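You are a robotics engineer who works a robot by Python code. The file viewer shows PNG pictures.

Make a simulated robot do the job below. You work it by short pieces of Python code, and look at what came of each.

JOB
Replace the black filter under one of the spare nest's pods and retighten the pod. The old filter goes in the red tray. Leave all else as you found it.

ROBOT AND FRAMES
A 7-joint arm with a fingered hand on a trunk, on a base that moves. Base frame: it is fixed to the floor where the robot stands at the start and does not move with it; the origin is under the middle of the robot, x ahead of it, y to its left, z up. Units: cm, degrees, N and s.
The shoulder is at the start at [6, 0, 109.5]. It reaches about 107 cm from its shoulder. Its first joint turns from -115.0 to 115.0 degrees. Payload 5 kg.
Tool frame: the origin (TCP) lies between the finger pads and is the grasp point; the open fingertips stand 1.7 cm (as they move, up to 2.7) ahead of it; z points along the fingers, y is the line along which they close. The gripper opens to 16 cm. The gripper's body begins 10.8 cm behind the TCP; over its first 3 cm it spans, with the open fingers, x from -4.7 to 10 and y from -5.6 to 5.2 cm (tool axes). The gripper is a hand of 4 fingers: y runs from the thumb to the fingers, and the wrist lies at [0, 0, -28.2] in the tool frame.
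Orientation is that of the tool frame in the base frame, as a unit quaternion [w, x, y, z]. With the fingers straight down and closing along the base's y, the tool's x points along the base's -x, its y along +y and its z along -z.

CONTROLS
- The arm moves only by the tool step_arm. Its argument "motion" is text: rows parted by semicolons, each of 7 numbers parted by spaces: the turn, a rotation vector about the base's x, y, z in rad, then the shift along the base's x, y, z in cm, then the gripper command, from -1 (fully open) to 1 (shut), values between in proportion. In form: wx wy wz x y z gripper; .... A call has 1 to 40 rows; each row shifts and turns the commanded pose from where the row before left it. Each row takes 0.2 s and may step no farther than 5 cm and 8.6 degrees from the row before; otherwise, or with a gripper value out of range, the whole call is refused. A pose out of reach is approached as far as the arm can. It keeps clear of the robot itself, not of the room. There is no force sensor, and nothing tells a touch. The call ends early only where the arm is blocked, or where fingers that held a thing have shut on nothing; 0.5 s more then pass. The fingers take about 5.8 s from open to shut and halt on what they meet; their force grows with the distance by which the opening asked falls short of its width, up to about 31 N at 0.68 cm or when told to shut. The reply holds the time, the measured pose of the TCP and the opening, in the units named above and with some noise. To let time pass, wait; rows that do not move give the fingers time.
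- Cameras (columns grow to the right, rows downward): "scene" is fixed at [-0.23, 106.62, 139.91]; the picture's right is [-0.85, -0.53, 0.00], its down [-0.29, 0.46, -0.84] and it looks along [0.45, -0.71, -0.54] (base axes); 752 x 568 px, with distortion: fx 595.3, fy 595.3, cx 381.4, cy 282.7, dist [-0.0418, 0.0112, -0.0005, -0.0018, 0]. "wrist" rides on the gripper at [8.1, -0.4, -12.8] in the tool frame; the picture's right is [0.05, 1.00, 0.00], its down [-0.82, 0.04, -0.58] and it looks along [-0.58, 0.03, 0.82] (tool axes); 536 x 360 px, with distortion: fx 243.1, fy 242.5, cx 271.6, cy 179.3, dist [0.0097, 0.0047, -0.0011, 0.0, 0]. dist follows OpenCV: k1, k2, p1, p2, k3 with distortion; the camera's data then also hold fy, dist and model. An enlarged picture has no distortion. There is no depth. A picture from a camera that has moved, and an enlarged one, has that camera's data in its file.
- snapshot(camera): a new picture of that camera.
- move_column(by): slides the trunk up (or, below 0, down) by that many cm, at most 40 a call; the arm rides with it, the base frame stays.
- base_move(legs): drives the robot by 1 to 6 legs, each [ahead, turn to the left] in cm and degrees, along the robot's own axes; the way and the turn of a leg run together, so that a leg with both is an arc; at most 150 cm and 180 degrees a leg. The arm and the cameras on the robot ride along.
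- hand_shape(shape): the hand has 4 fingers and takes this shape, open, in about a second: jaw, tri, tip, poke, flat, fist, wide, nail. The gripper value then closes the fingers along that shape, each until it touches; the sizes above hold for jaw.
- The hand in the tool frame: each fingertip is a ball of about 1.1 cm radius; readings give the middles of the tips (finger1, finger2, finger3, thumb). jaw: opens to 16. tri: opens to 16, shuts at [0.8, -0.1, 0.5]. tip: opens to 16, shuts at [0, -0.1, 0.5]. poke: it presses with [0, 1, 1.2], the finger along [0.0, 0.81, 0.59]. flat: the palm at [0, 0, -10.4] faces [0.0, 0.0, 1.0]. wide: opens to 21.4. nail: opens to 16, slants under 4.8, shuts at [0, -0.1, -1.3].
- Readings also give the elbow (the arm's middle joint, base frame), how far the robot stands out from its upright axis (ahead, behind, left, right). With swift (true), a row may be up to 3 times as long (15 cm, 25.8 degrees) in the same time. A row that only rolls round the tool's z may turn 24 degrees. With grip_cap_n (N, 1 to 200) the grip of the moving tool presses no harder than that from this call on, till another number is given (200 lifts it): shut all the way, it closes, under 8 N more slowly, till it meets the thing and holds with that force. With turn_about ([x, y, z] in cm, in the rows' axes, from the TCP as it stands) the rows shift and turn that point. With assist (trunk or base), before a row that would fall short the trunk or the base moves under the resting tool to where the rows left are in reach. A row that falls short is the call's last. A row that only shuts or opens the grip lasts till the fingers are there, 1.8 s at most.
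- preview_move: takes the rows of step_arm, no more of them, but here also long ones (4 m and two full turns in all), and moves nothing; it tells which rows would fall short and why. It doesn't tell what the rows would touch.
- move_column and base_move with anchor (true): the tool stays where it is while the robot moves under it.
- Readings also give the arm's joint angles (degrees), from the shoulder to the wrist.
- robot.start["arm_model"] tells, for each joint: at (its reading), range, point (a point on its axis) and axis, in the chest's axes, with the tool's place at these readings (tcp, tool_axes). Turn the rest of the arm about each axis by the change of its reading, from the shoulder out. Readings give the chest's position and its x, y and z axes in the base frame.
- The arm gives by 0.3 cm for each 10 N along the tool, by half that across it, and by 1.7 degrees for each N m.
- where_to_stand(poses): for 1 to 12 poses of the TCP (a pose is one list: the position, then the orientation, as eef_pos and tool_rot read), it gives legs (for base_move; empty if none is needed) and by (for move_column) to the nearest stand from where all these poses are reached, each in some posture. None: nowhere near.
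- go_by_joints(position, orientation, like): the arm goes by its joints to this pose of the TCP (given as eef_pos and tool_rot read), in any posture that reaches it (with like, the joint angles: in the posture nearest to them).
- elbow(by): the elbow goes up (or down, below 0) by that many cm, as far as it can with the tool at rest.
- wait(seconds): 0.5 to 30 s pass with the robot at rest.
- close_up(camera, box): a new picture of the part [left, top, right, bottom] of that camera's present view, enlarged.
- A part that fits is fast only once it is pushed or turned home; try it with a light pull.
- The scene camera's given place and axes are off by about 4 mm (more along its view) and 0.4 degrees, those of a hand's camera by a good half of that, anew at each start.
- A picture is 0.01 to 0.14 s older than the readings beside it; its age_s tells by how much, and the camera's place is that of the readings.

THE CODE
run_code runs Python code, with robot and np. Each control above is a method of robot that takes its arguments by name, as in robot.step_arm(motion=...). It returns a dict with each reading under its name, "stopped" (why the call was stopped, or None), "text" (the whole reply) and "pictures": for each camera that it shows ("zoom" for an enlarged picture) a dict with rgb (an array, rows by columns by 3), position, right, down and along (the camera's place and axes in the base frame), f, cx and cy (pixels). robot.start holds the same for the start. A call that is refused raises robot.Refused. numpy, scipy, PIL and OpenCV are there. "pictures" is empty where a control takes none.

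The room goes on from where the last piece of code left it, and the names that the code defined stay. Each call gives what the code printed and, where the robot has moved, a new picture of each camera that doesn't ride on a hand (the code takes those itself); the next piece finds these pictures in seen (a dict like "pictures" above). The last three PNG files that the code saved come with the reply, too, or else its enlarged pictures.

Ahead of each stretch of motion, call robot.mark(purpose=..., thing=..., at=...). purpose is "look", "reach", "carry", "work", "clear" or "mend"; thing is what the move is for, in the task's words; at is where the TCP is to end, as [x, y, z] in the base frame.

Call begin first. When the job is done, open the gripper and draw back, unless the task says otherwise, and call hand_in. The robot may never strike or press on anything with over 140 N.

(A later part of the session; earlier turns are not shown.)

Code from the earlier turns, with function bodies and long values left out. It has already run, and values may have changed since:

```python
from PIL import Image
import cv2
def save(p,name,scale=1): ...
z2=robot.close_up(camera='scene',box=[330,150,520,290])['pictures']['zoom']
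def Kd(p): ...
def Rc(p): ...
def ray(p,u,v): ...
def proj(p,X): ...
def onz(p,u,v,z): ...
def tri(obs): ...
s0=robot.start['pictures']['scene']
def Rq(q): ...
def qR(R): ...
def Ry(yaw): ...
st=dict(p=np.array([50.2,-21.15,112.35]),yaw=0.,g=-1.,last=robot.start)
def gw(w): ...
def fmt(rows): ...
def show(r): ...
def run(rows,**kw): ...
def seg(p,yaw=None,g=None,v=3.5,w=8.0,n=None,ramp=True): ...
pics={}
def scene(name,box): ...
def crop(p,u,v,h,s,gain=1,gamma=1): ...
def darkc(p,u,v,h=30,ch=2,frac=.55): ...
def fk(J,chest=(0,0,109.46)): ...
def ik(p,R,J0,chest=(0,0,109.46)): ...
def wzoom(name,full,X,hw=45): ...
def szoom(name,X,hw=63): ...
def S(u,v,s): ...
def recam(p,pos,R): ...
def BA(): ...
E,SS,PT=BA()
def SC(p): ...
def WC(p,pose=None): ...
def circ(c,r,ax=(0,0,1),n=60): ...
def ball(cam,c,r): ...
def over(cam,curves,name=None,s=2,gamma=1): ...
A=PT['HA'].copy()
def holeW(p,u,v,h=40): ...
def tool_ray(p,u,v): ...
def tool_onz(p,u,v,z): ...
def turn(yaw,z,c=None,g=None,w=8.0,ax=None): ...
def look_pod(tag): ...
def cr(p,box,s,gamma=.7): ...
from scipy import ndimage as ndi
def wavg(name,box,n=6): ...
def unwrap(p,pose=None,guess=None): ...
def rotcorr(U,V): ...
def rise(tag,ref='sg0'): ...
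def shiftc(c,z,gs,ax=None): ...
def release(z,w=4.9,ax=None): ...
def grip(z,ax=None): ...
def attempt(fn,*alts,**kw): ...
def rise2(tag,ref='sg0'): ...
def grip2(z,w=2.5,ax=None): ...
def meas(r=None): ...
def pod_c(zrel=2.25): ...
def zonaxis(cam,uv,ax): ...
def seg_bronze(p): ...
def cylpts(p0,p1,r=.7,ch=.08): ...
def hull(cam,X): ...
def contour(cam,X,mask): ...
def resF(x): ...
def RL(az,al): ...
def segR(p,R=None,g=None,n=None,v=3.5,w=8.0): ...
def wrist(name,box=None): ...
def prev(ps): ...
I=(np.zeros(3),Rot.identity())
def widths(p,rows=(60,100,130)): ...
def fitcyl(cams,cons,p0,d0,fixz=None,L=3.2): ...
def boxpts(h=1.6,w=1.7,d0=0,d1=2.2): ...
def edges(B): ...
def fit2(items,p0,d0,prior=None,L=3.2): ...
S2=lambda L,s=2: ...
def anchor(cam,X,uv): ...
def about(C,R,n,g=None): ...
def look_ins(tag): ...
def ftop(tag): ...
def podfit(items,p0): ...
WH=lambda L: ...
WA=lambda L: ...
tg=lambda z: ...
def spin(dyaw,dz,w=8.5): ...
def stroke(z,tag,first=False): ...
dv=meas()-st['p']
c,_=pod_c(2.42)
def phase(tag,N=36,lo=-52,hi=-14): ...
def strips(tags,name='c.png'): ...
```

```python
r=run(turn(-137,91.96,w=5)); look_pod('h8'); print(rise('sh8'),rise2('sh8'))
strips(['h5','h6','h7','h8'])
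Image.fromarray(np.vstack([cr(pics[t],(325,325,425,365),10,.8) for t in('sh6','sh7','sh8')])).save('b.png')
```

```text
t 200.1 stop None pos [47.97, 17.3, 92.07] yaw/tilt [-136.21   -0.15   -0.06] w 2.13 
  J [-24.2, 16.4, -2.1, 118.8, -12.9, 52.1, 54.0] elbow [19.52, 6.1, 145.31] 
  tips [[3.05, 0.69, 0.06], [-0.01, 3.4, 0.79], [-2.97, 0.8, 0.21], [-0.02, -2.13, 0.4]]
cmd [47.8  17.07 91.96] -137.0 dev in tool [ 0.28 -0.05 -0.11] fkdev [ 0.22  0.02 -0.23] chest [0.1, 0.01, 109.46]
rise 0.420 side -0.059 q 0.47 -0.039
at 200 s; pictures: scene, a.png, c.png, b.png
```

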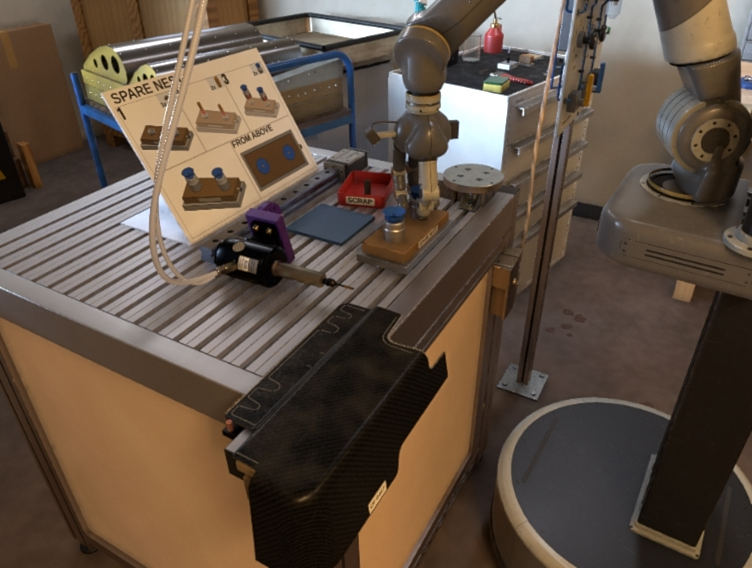

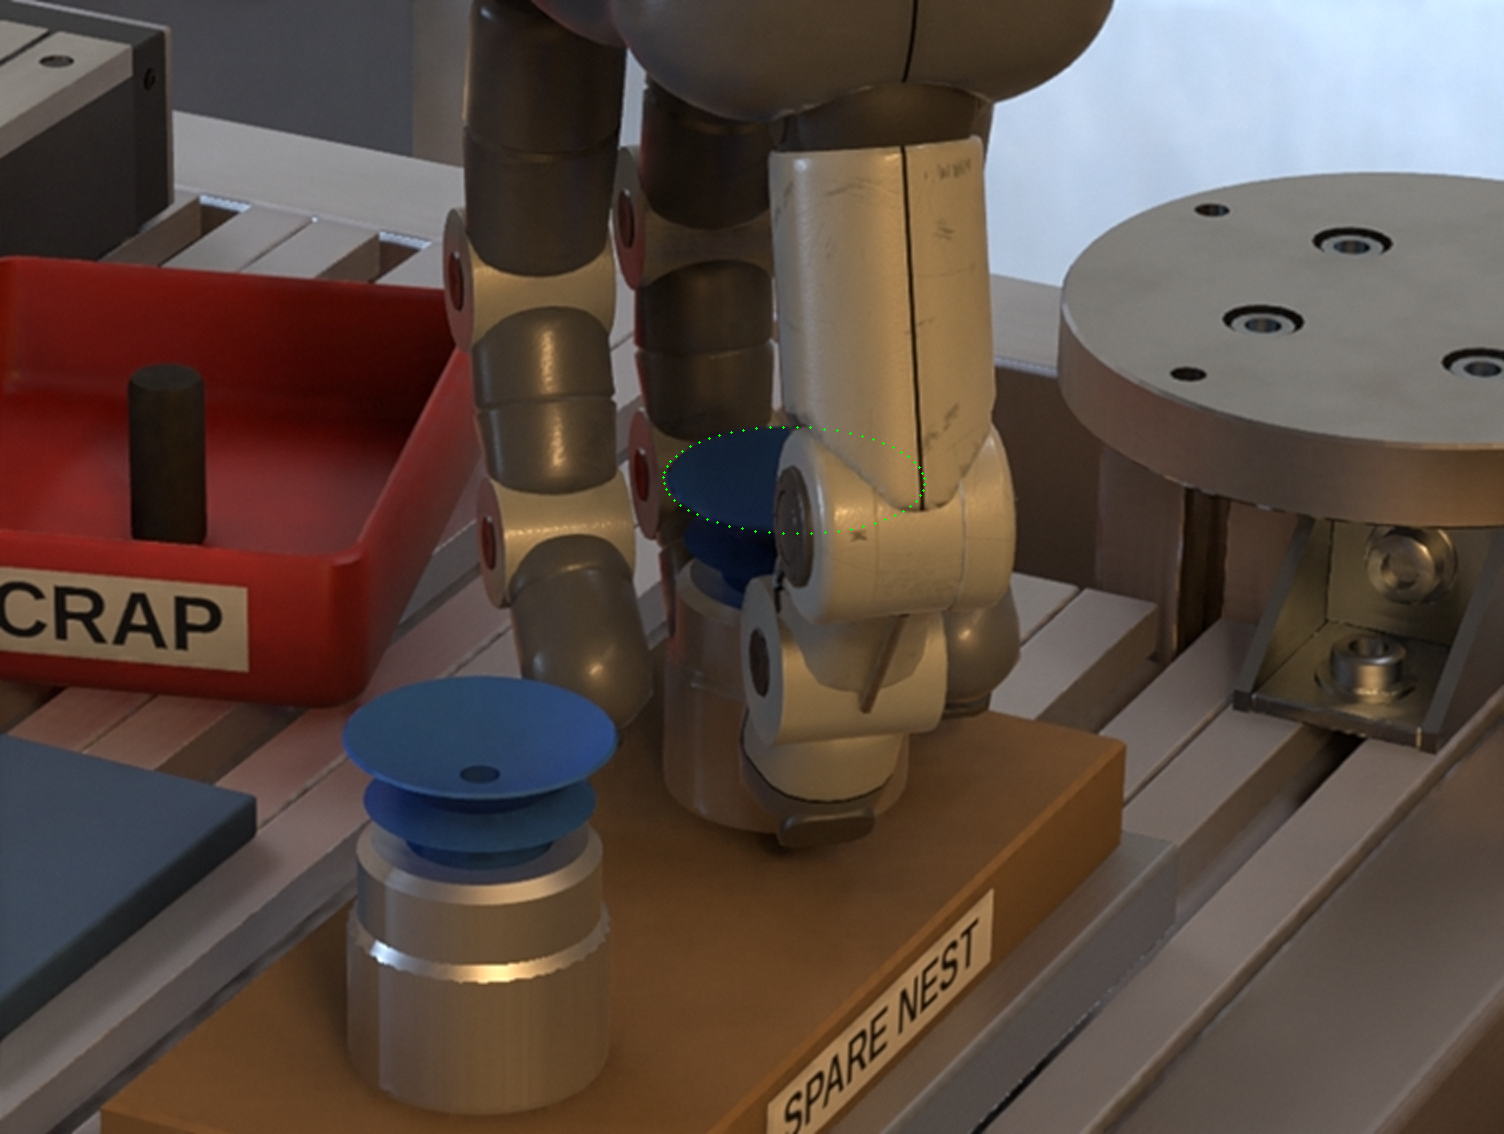

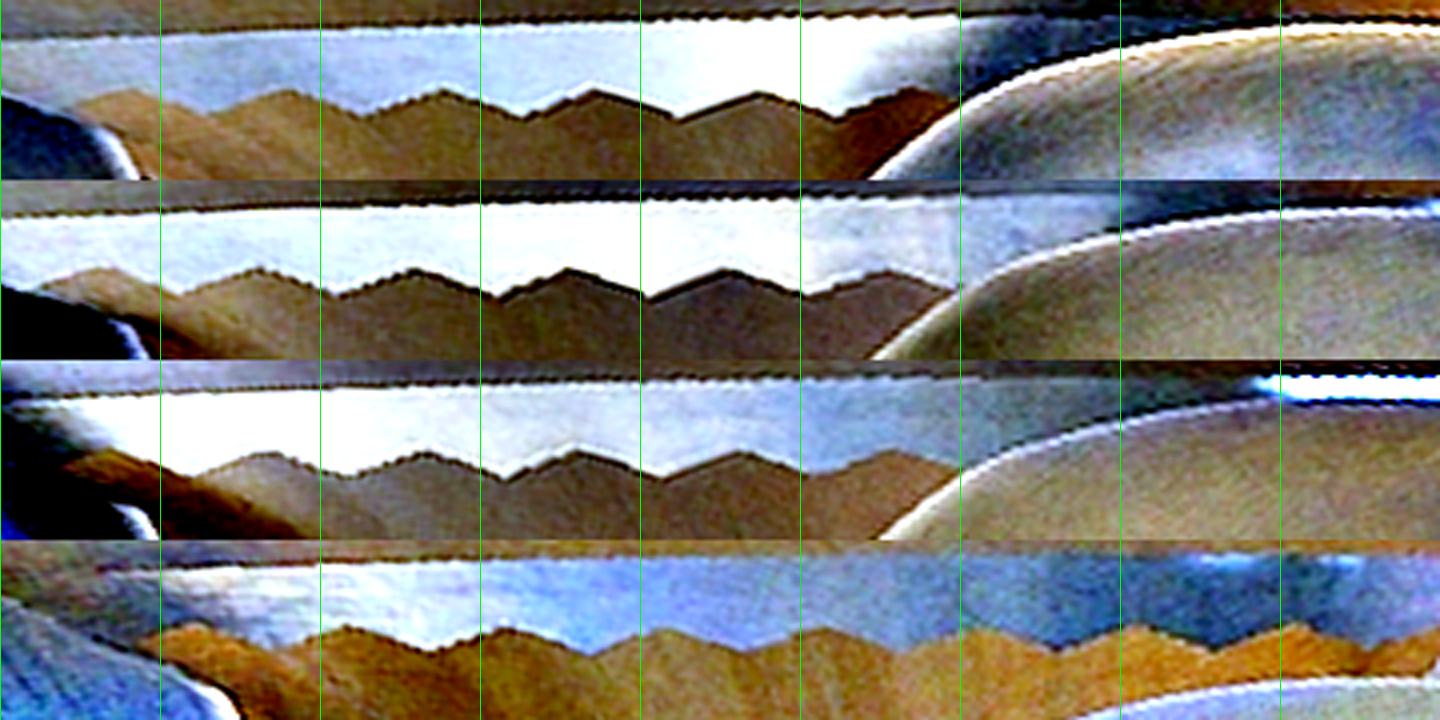

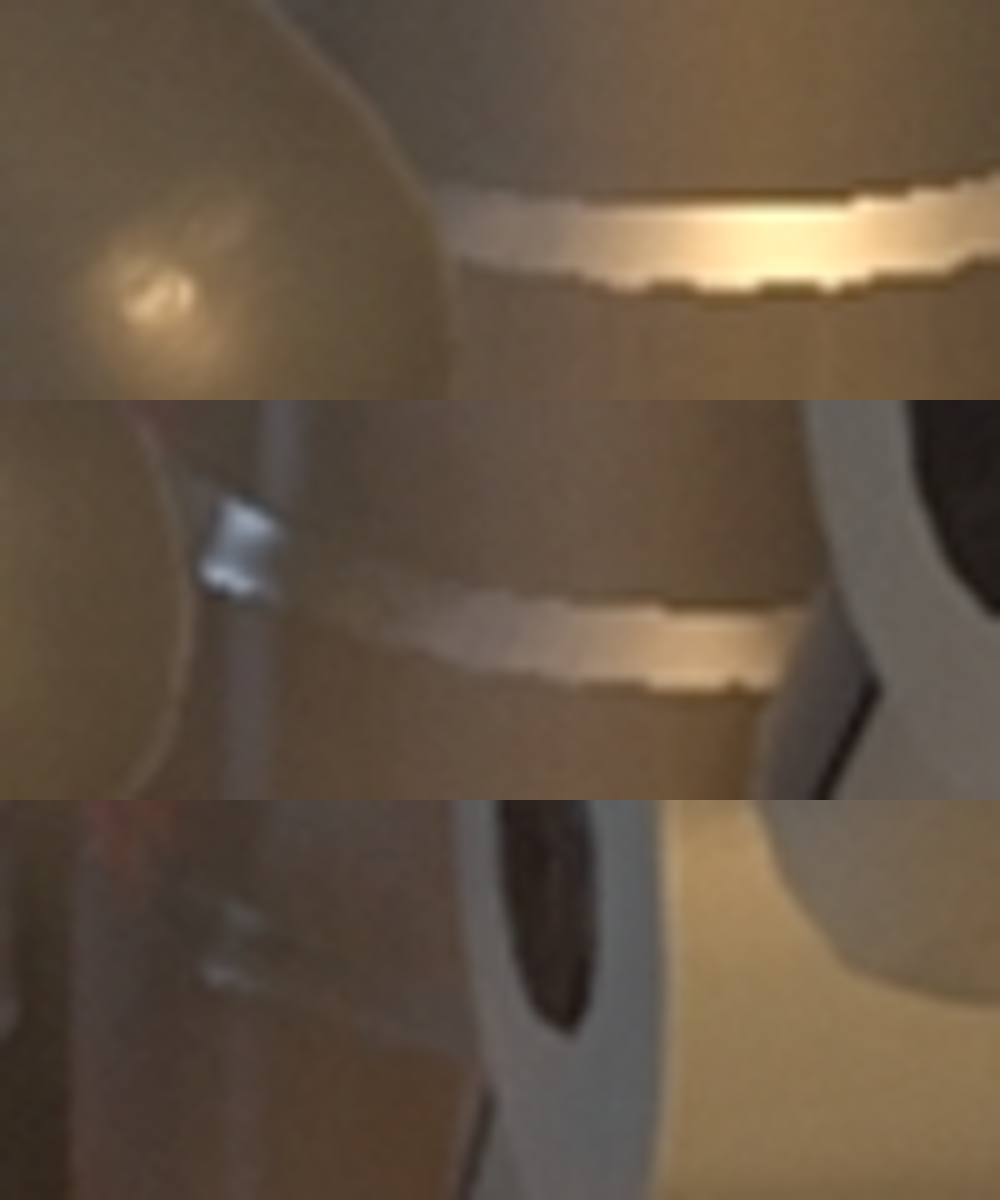

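```python
r=run(seg(st['p']+[0,0,0.4],n=2)); print(meas()-st['p']); szoom('sh9',[*A[:2],93])
robot.mark(purpose='clear',thing='pod',at=[43.6,11.8,109])
r=run(release(92.25,w=5.2)+seg([*A[:2],97.3],g=gw(6.5),n=4)+seg([46.5,14.7,103],g=gw(10.5),n=7)+seg([43.6,11.8,109],g=-1,n=10))
F=wrist('e0'); ZA=wzoom('e0A',F,PT['HA']); ZB=wzoom('e0B',F,PT['HB'])
szoom('se0',[*A[:2],93]); print(rise('se0'),rise2('se0'))
e2=scene('e2',[330,150,520,290])
Image.fromarray(np.hstack([z2['rgb'],e2['rgb']])).save('a.png')
Image.fromarray(np.vstack([np.hstack([F['rgb'][:357],cr(ZA,(0,0,536,357),1,.6)]),np.hstack([cr(pics['sh8'],(290,200,424,289),4),cr(pics['sh9'],(290,200,424,289),4)])])).resize((1608,1070)).save('b.png')
sN=robot.snapshot(camera='scene')['pictures']['scene']
Image.fromarray(np.clip(np.abs(sN['rgb'].astype(int)-np.asarray(s0['rgb']).astype(int))*3,0,255).astype(np.uint8)).resize((1128,852)).save('c.png')
```

```text
t 200.8 stop None pos [48.01, 17.13, 92.25] yaw/tilt [-136.31   -0.21    0.09] w 2.04 
  J [-24.2, 16.2, -2.2, 118.9, -12.9, 52.0, 54.2] elbow [19.25, 5.93, 145.6] 
  tips [[3.05, 0.69, 0.06], [-0.01, 3.4, 0.79], [-2.97, 0.8, 0.21], [-0.02, -2.13, 0.4]]
[ 0.22  0.06 -0.14]
t 206.6 stop None pos [43.5, 11.75, 109.26] yaw/tilt [-137.08   -0.21    0.08] w 15.99 
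  J [-21.6, -4.0, -4.1, 115.8, -23.2, 80.4, 41.8] elbow [7.39, 0.43, 148.13] 
  tips [[2.93, 9.13, 0.56], [-0.03, 9.11, 0.6], [-2.99, 9.09, 0.63], [-0.04, -9.29, 0.39]]
rise -0.004 side 0.000 q 0.98 -0.008
at 207 s; pictures: scene, a.png, b.png, c.png
```

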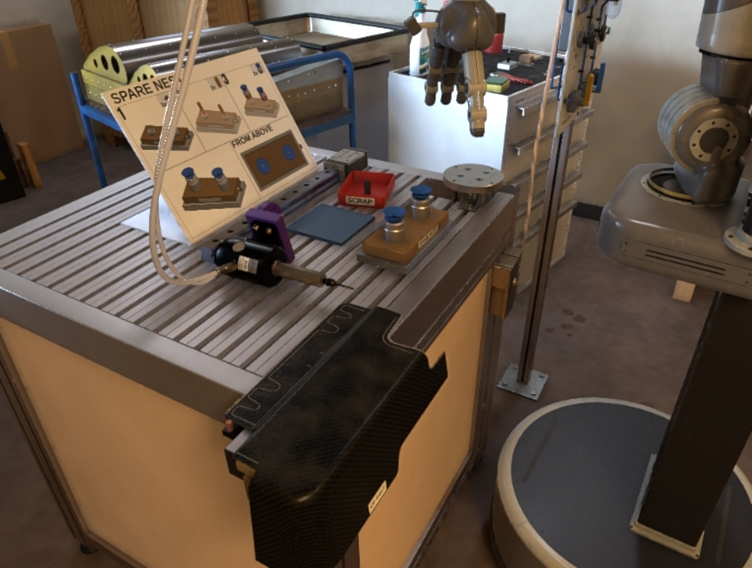

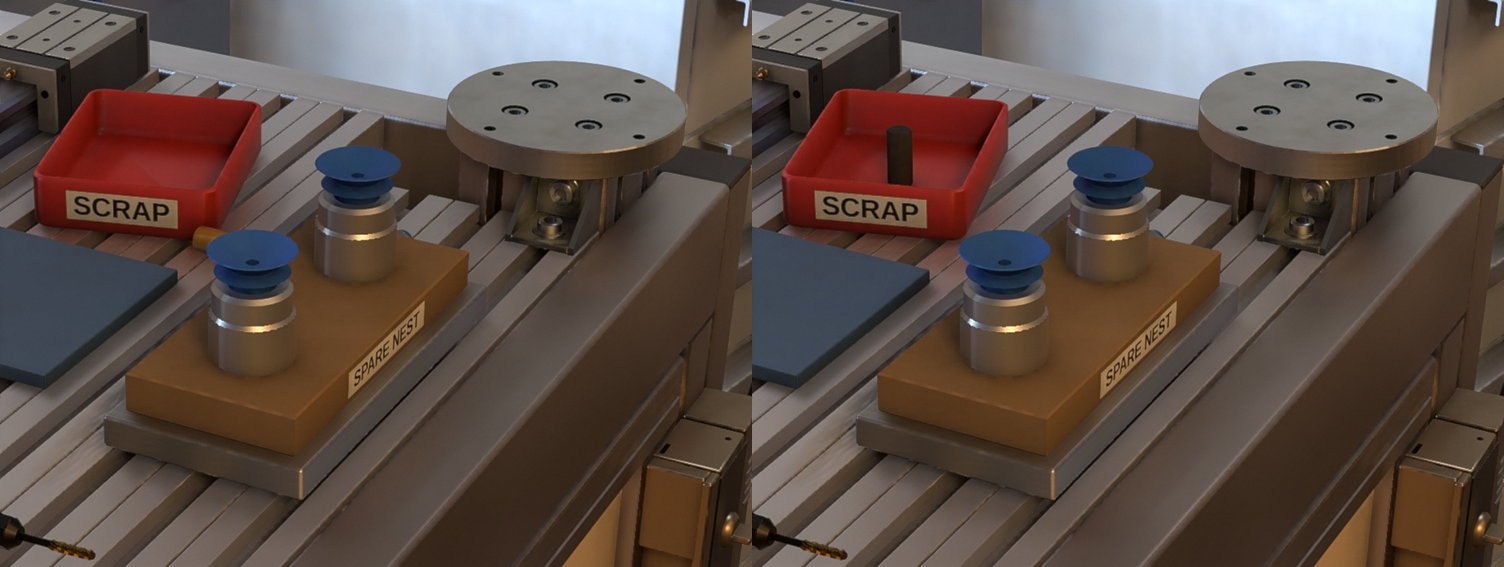

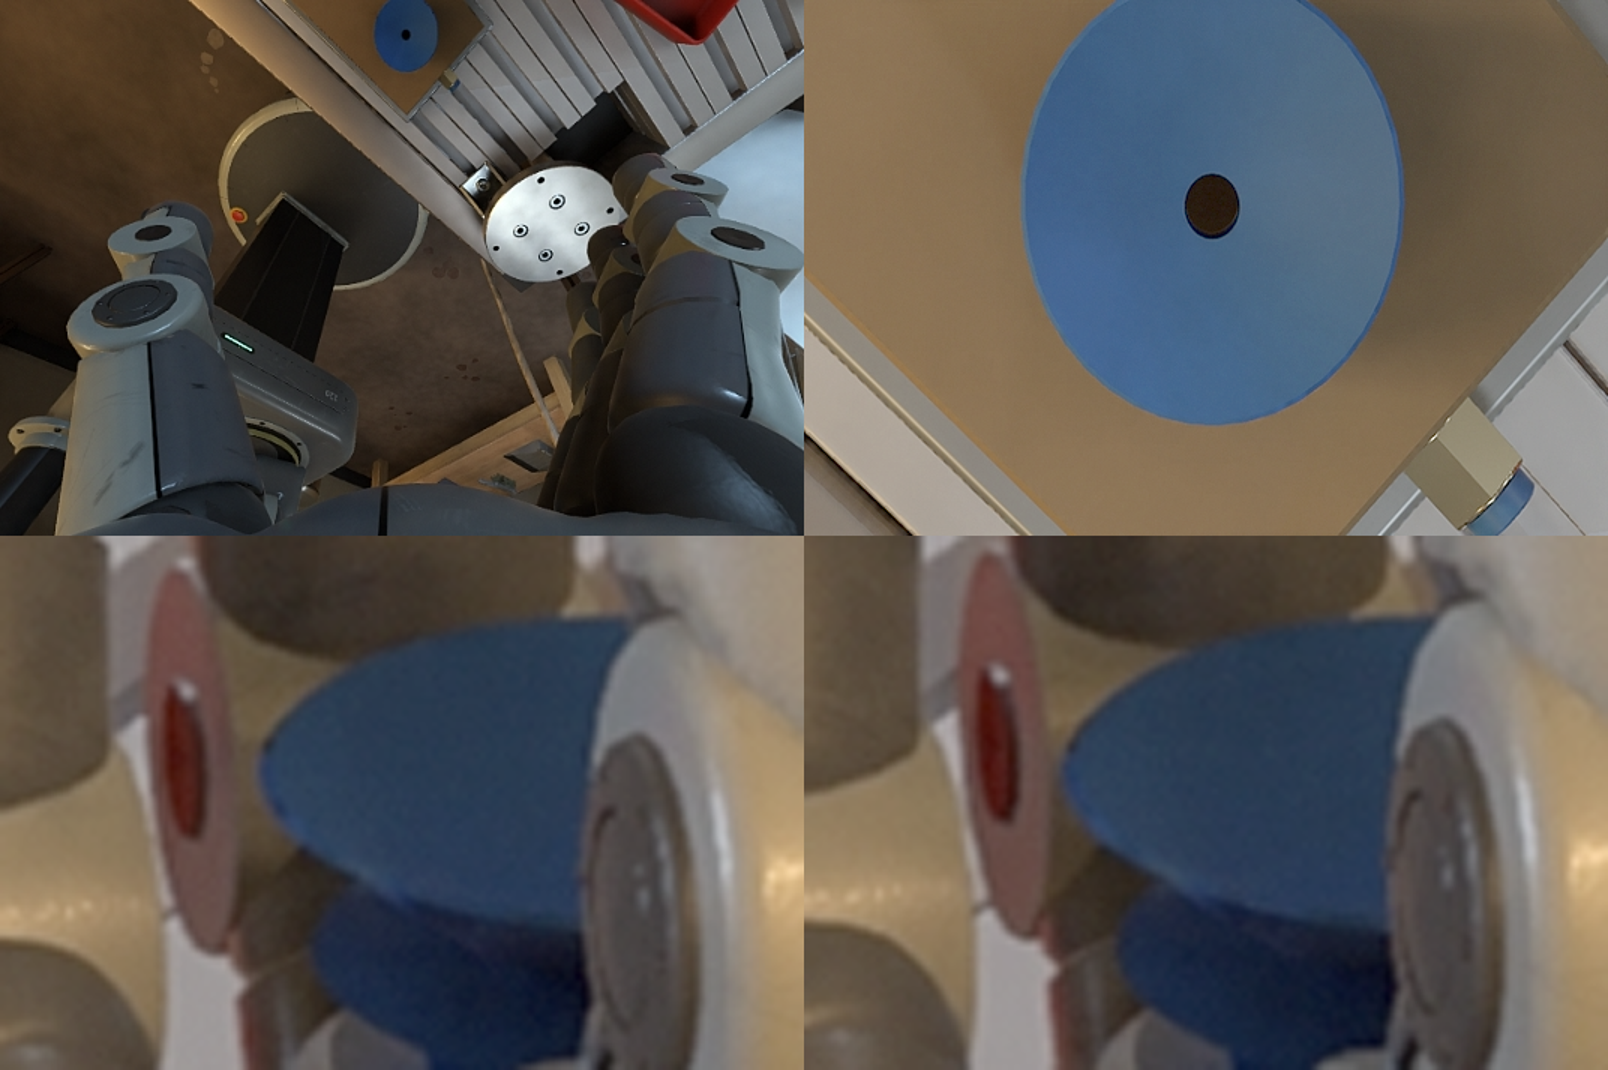

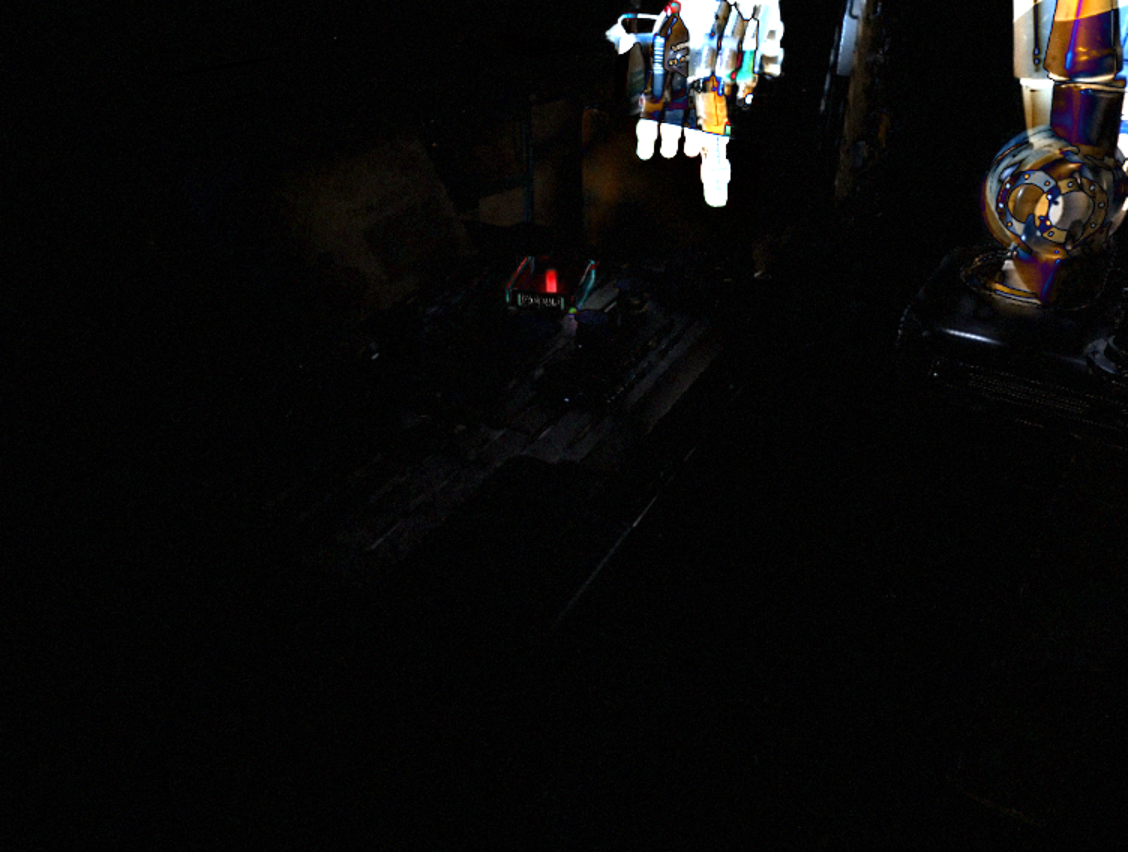

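Request:
hand_in()

```text
Handed in.
```

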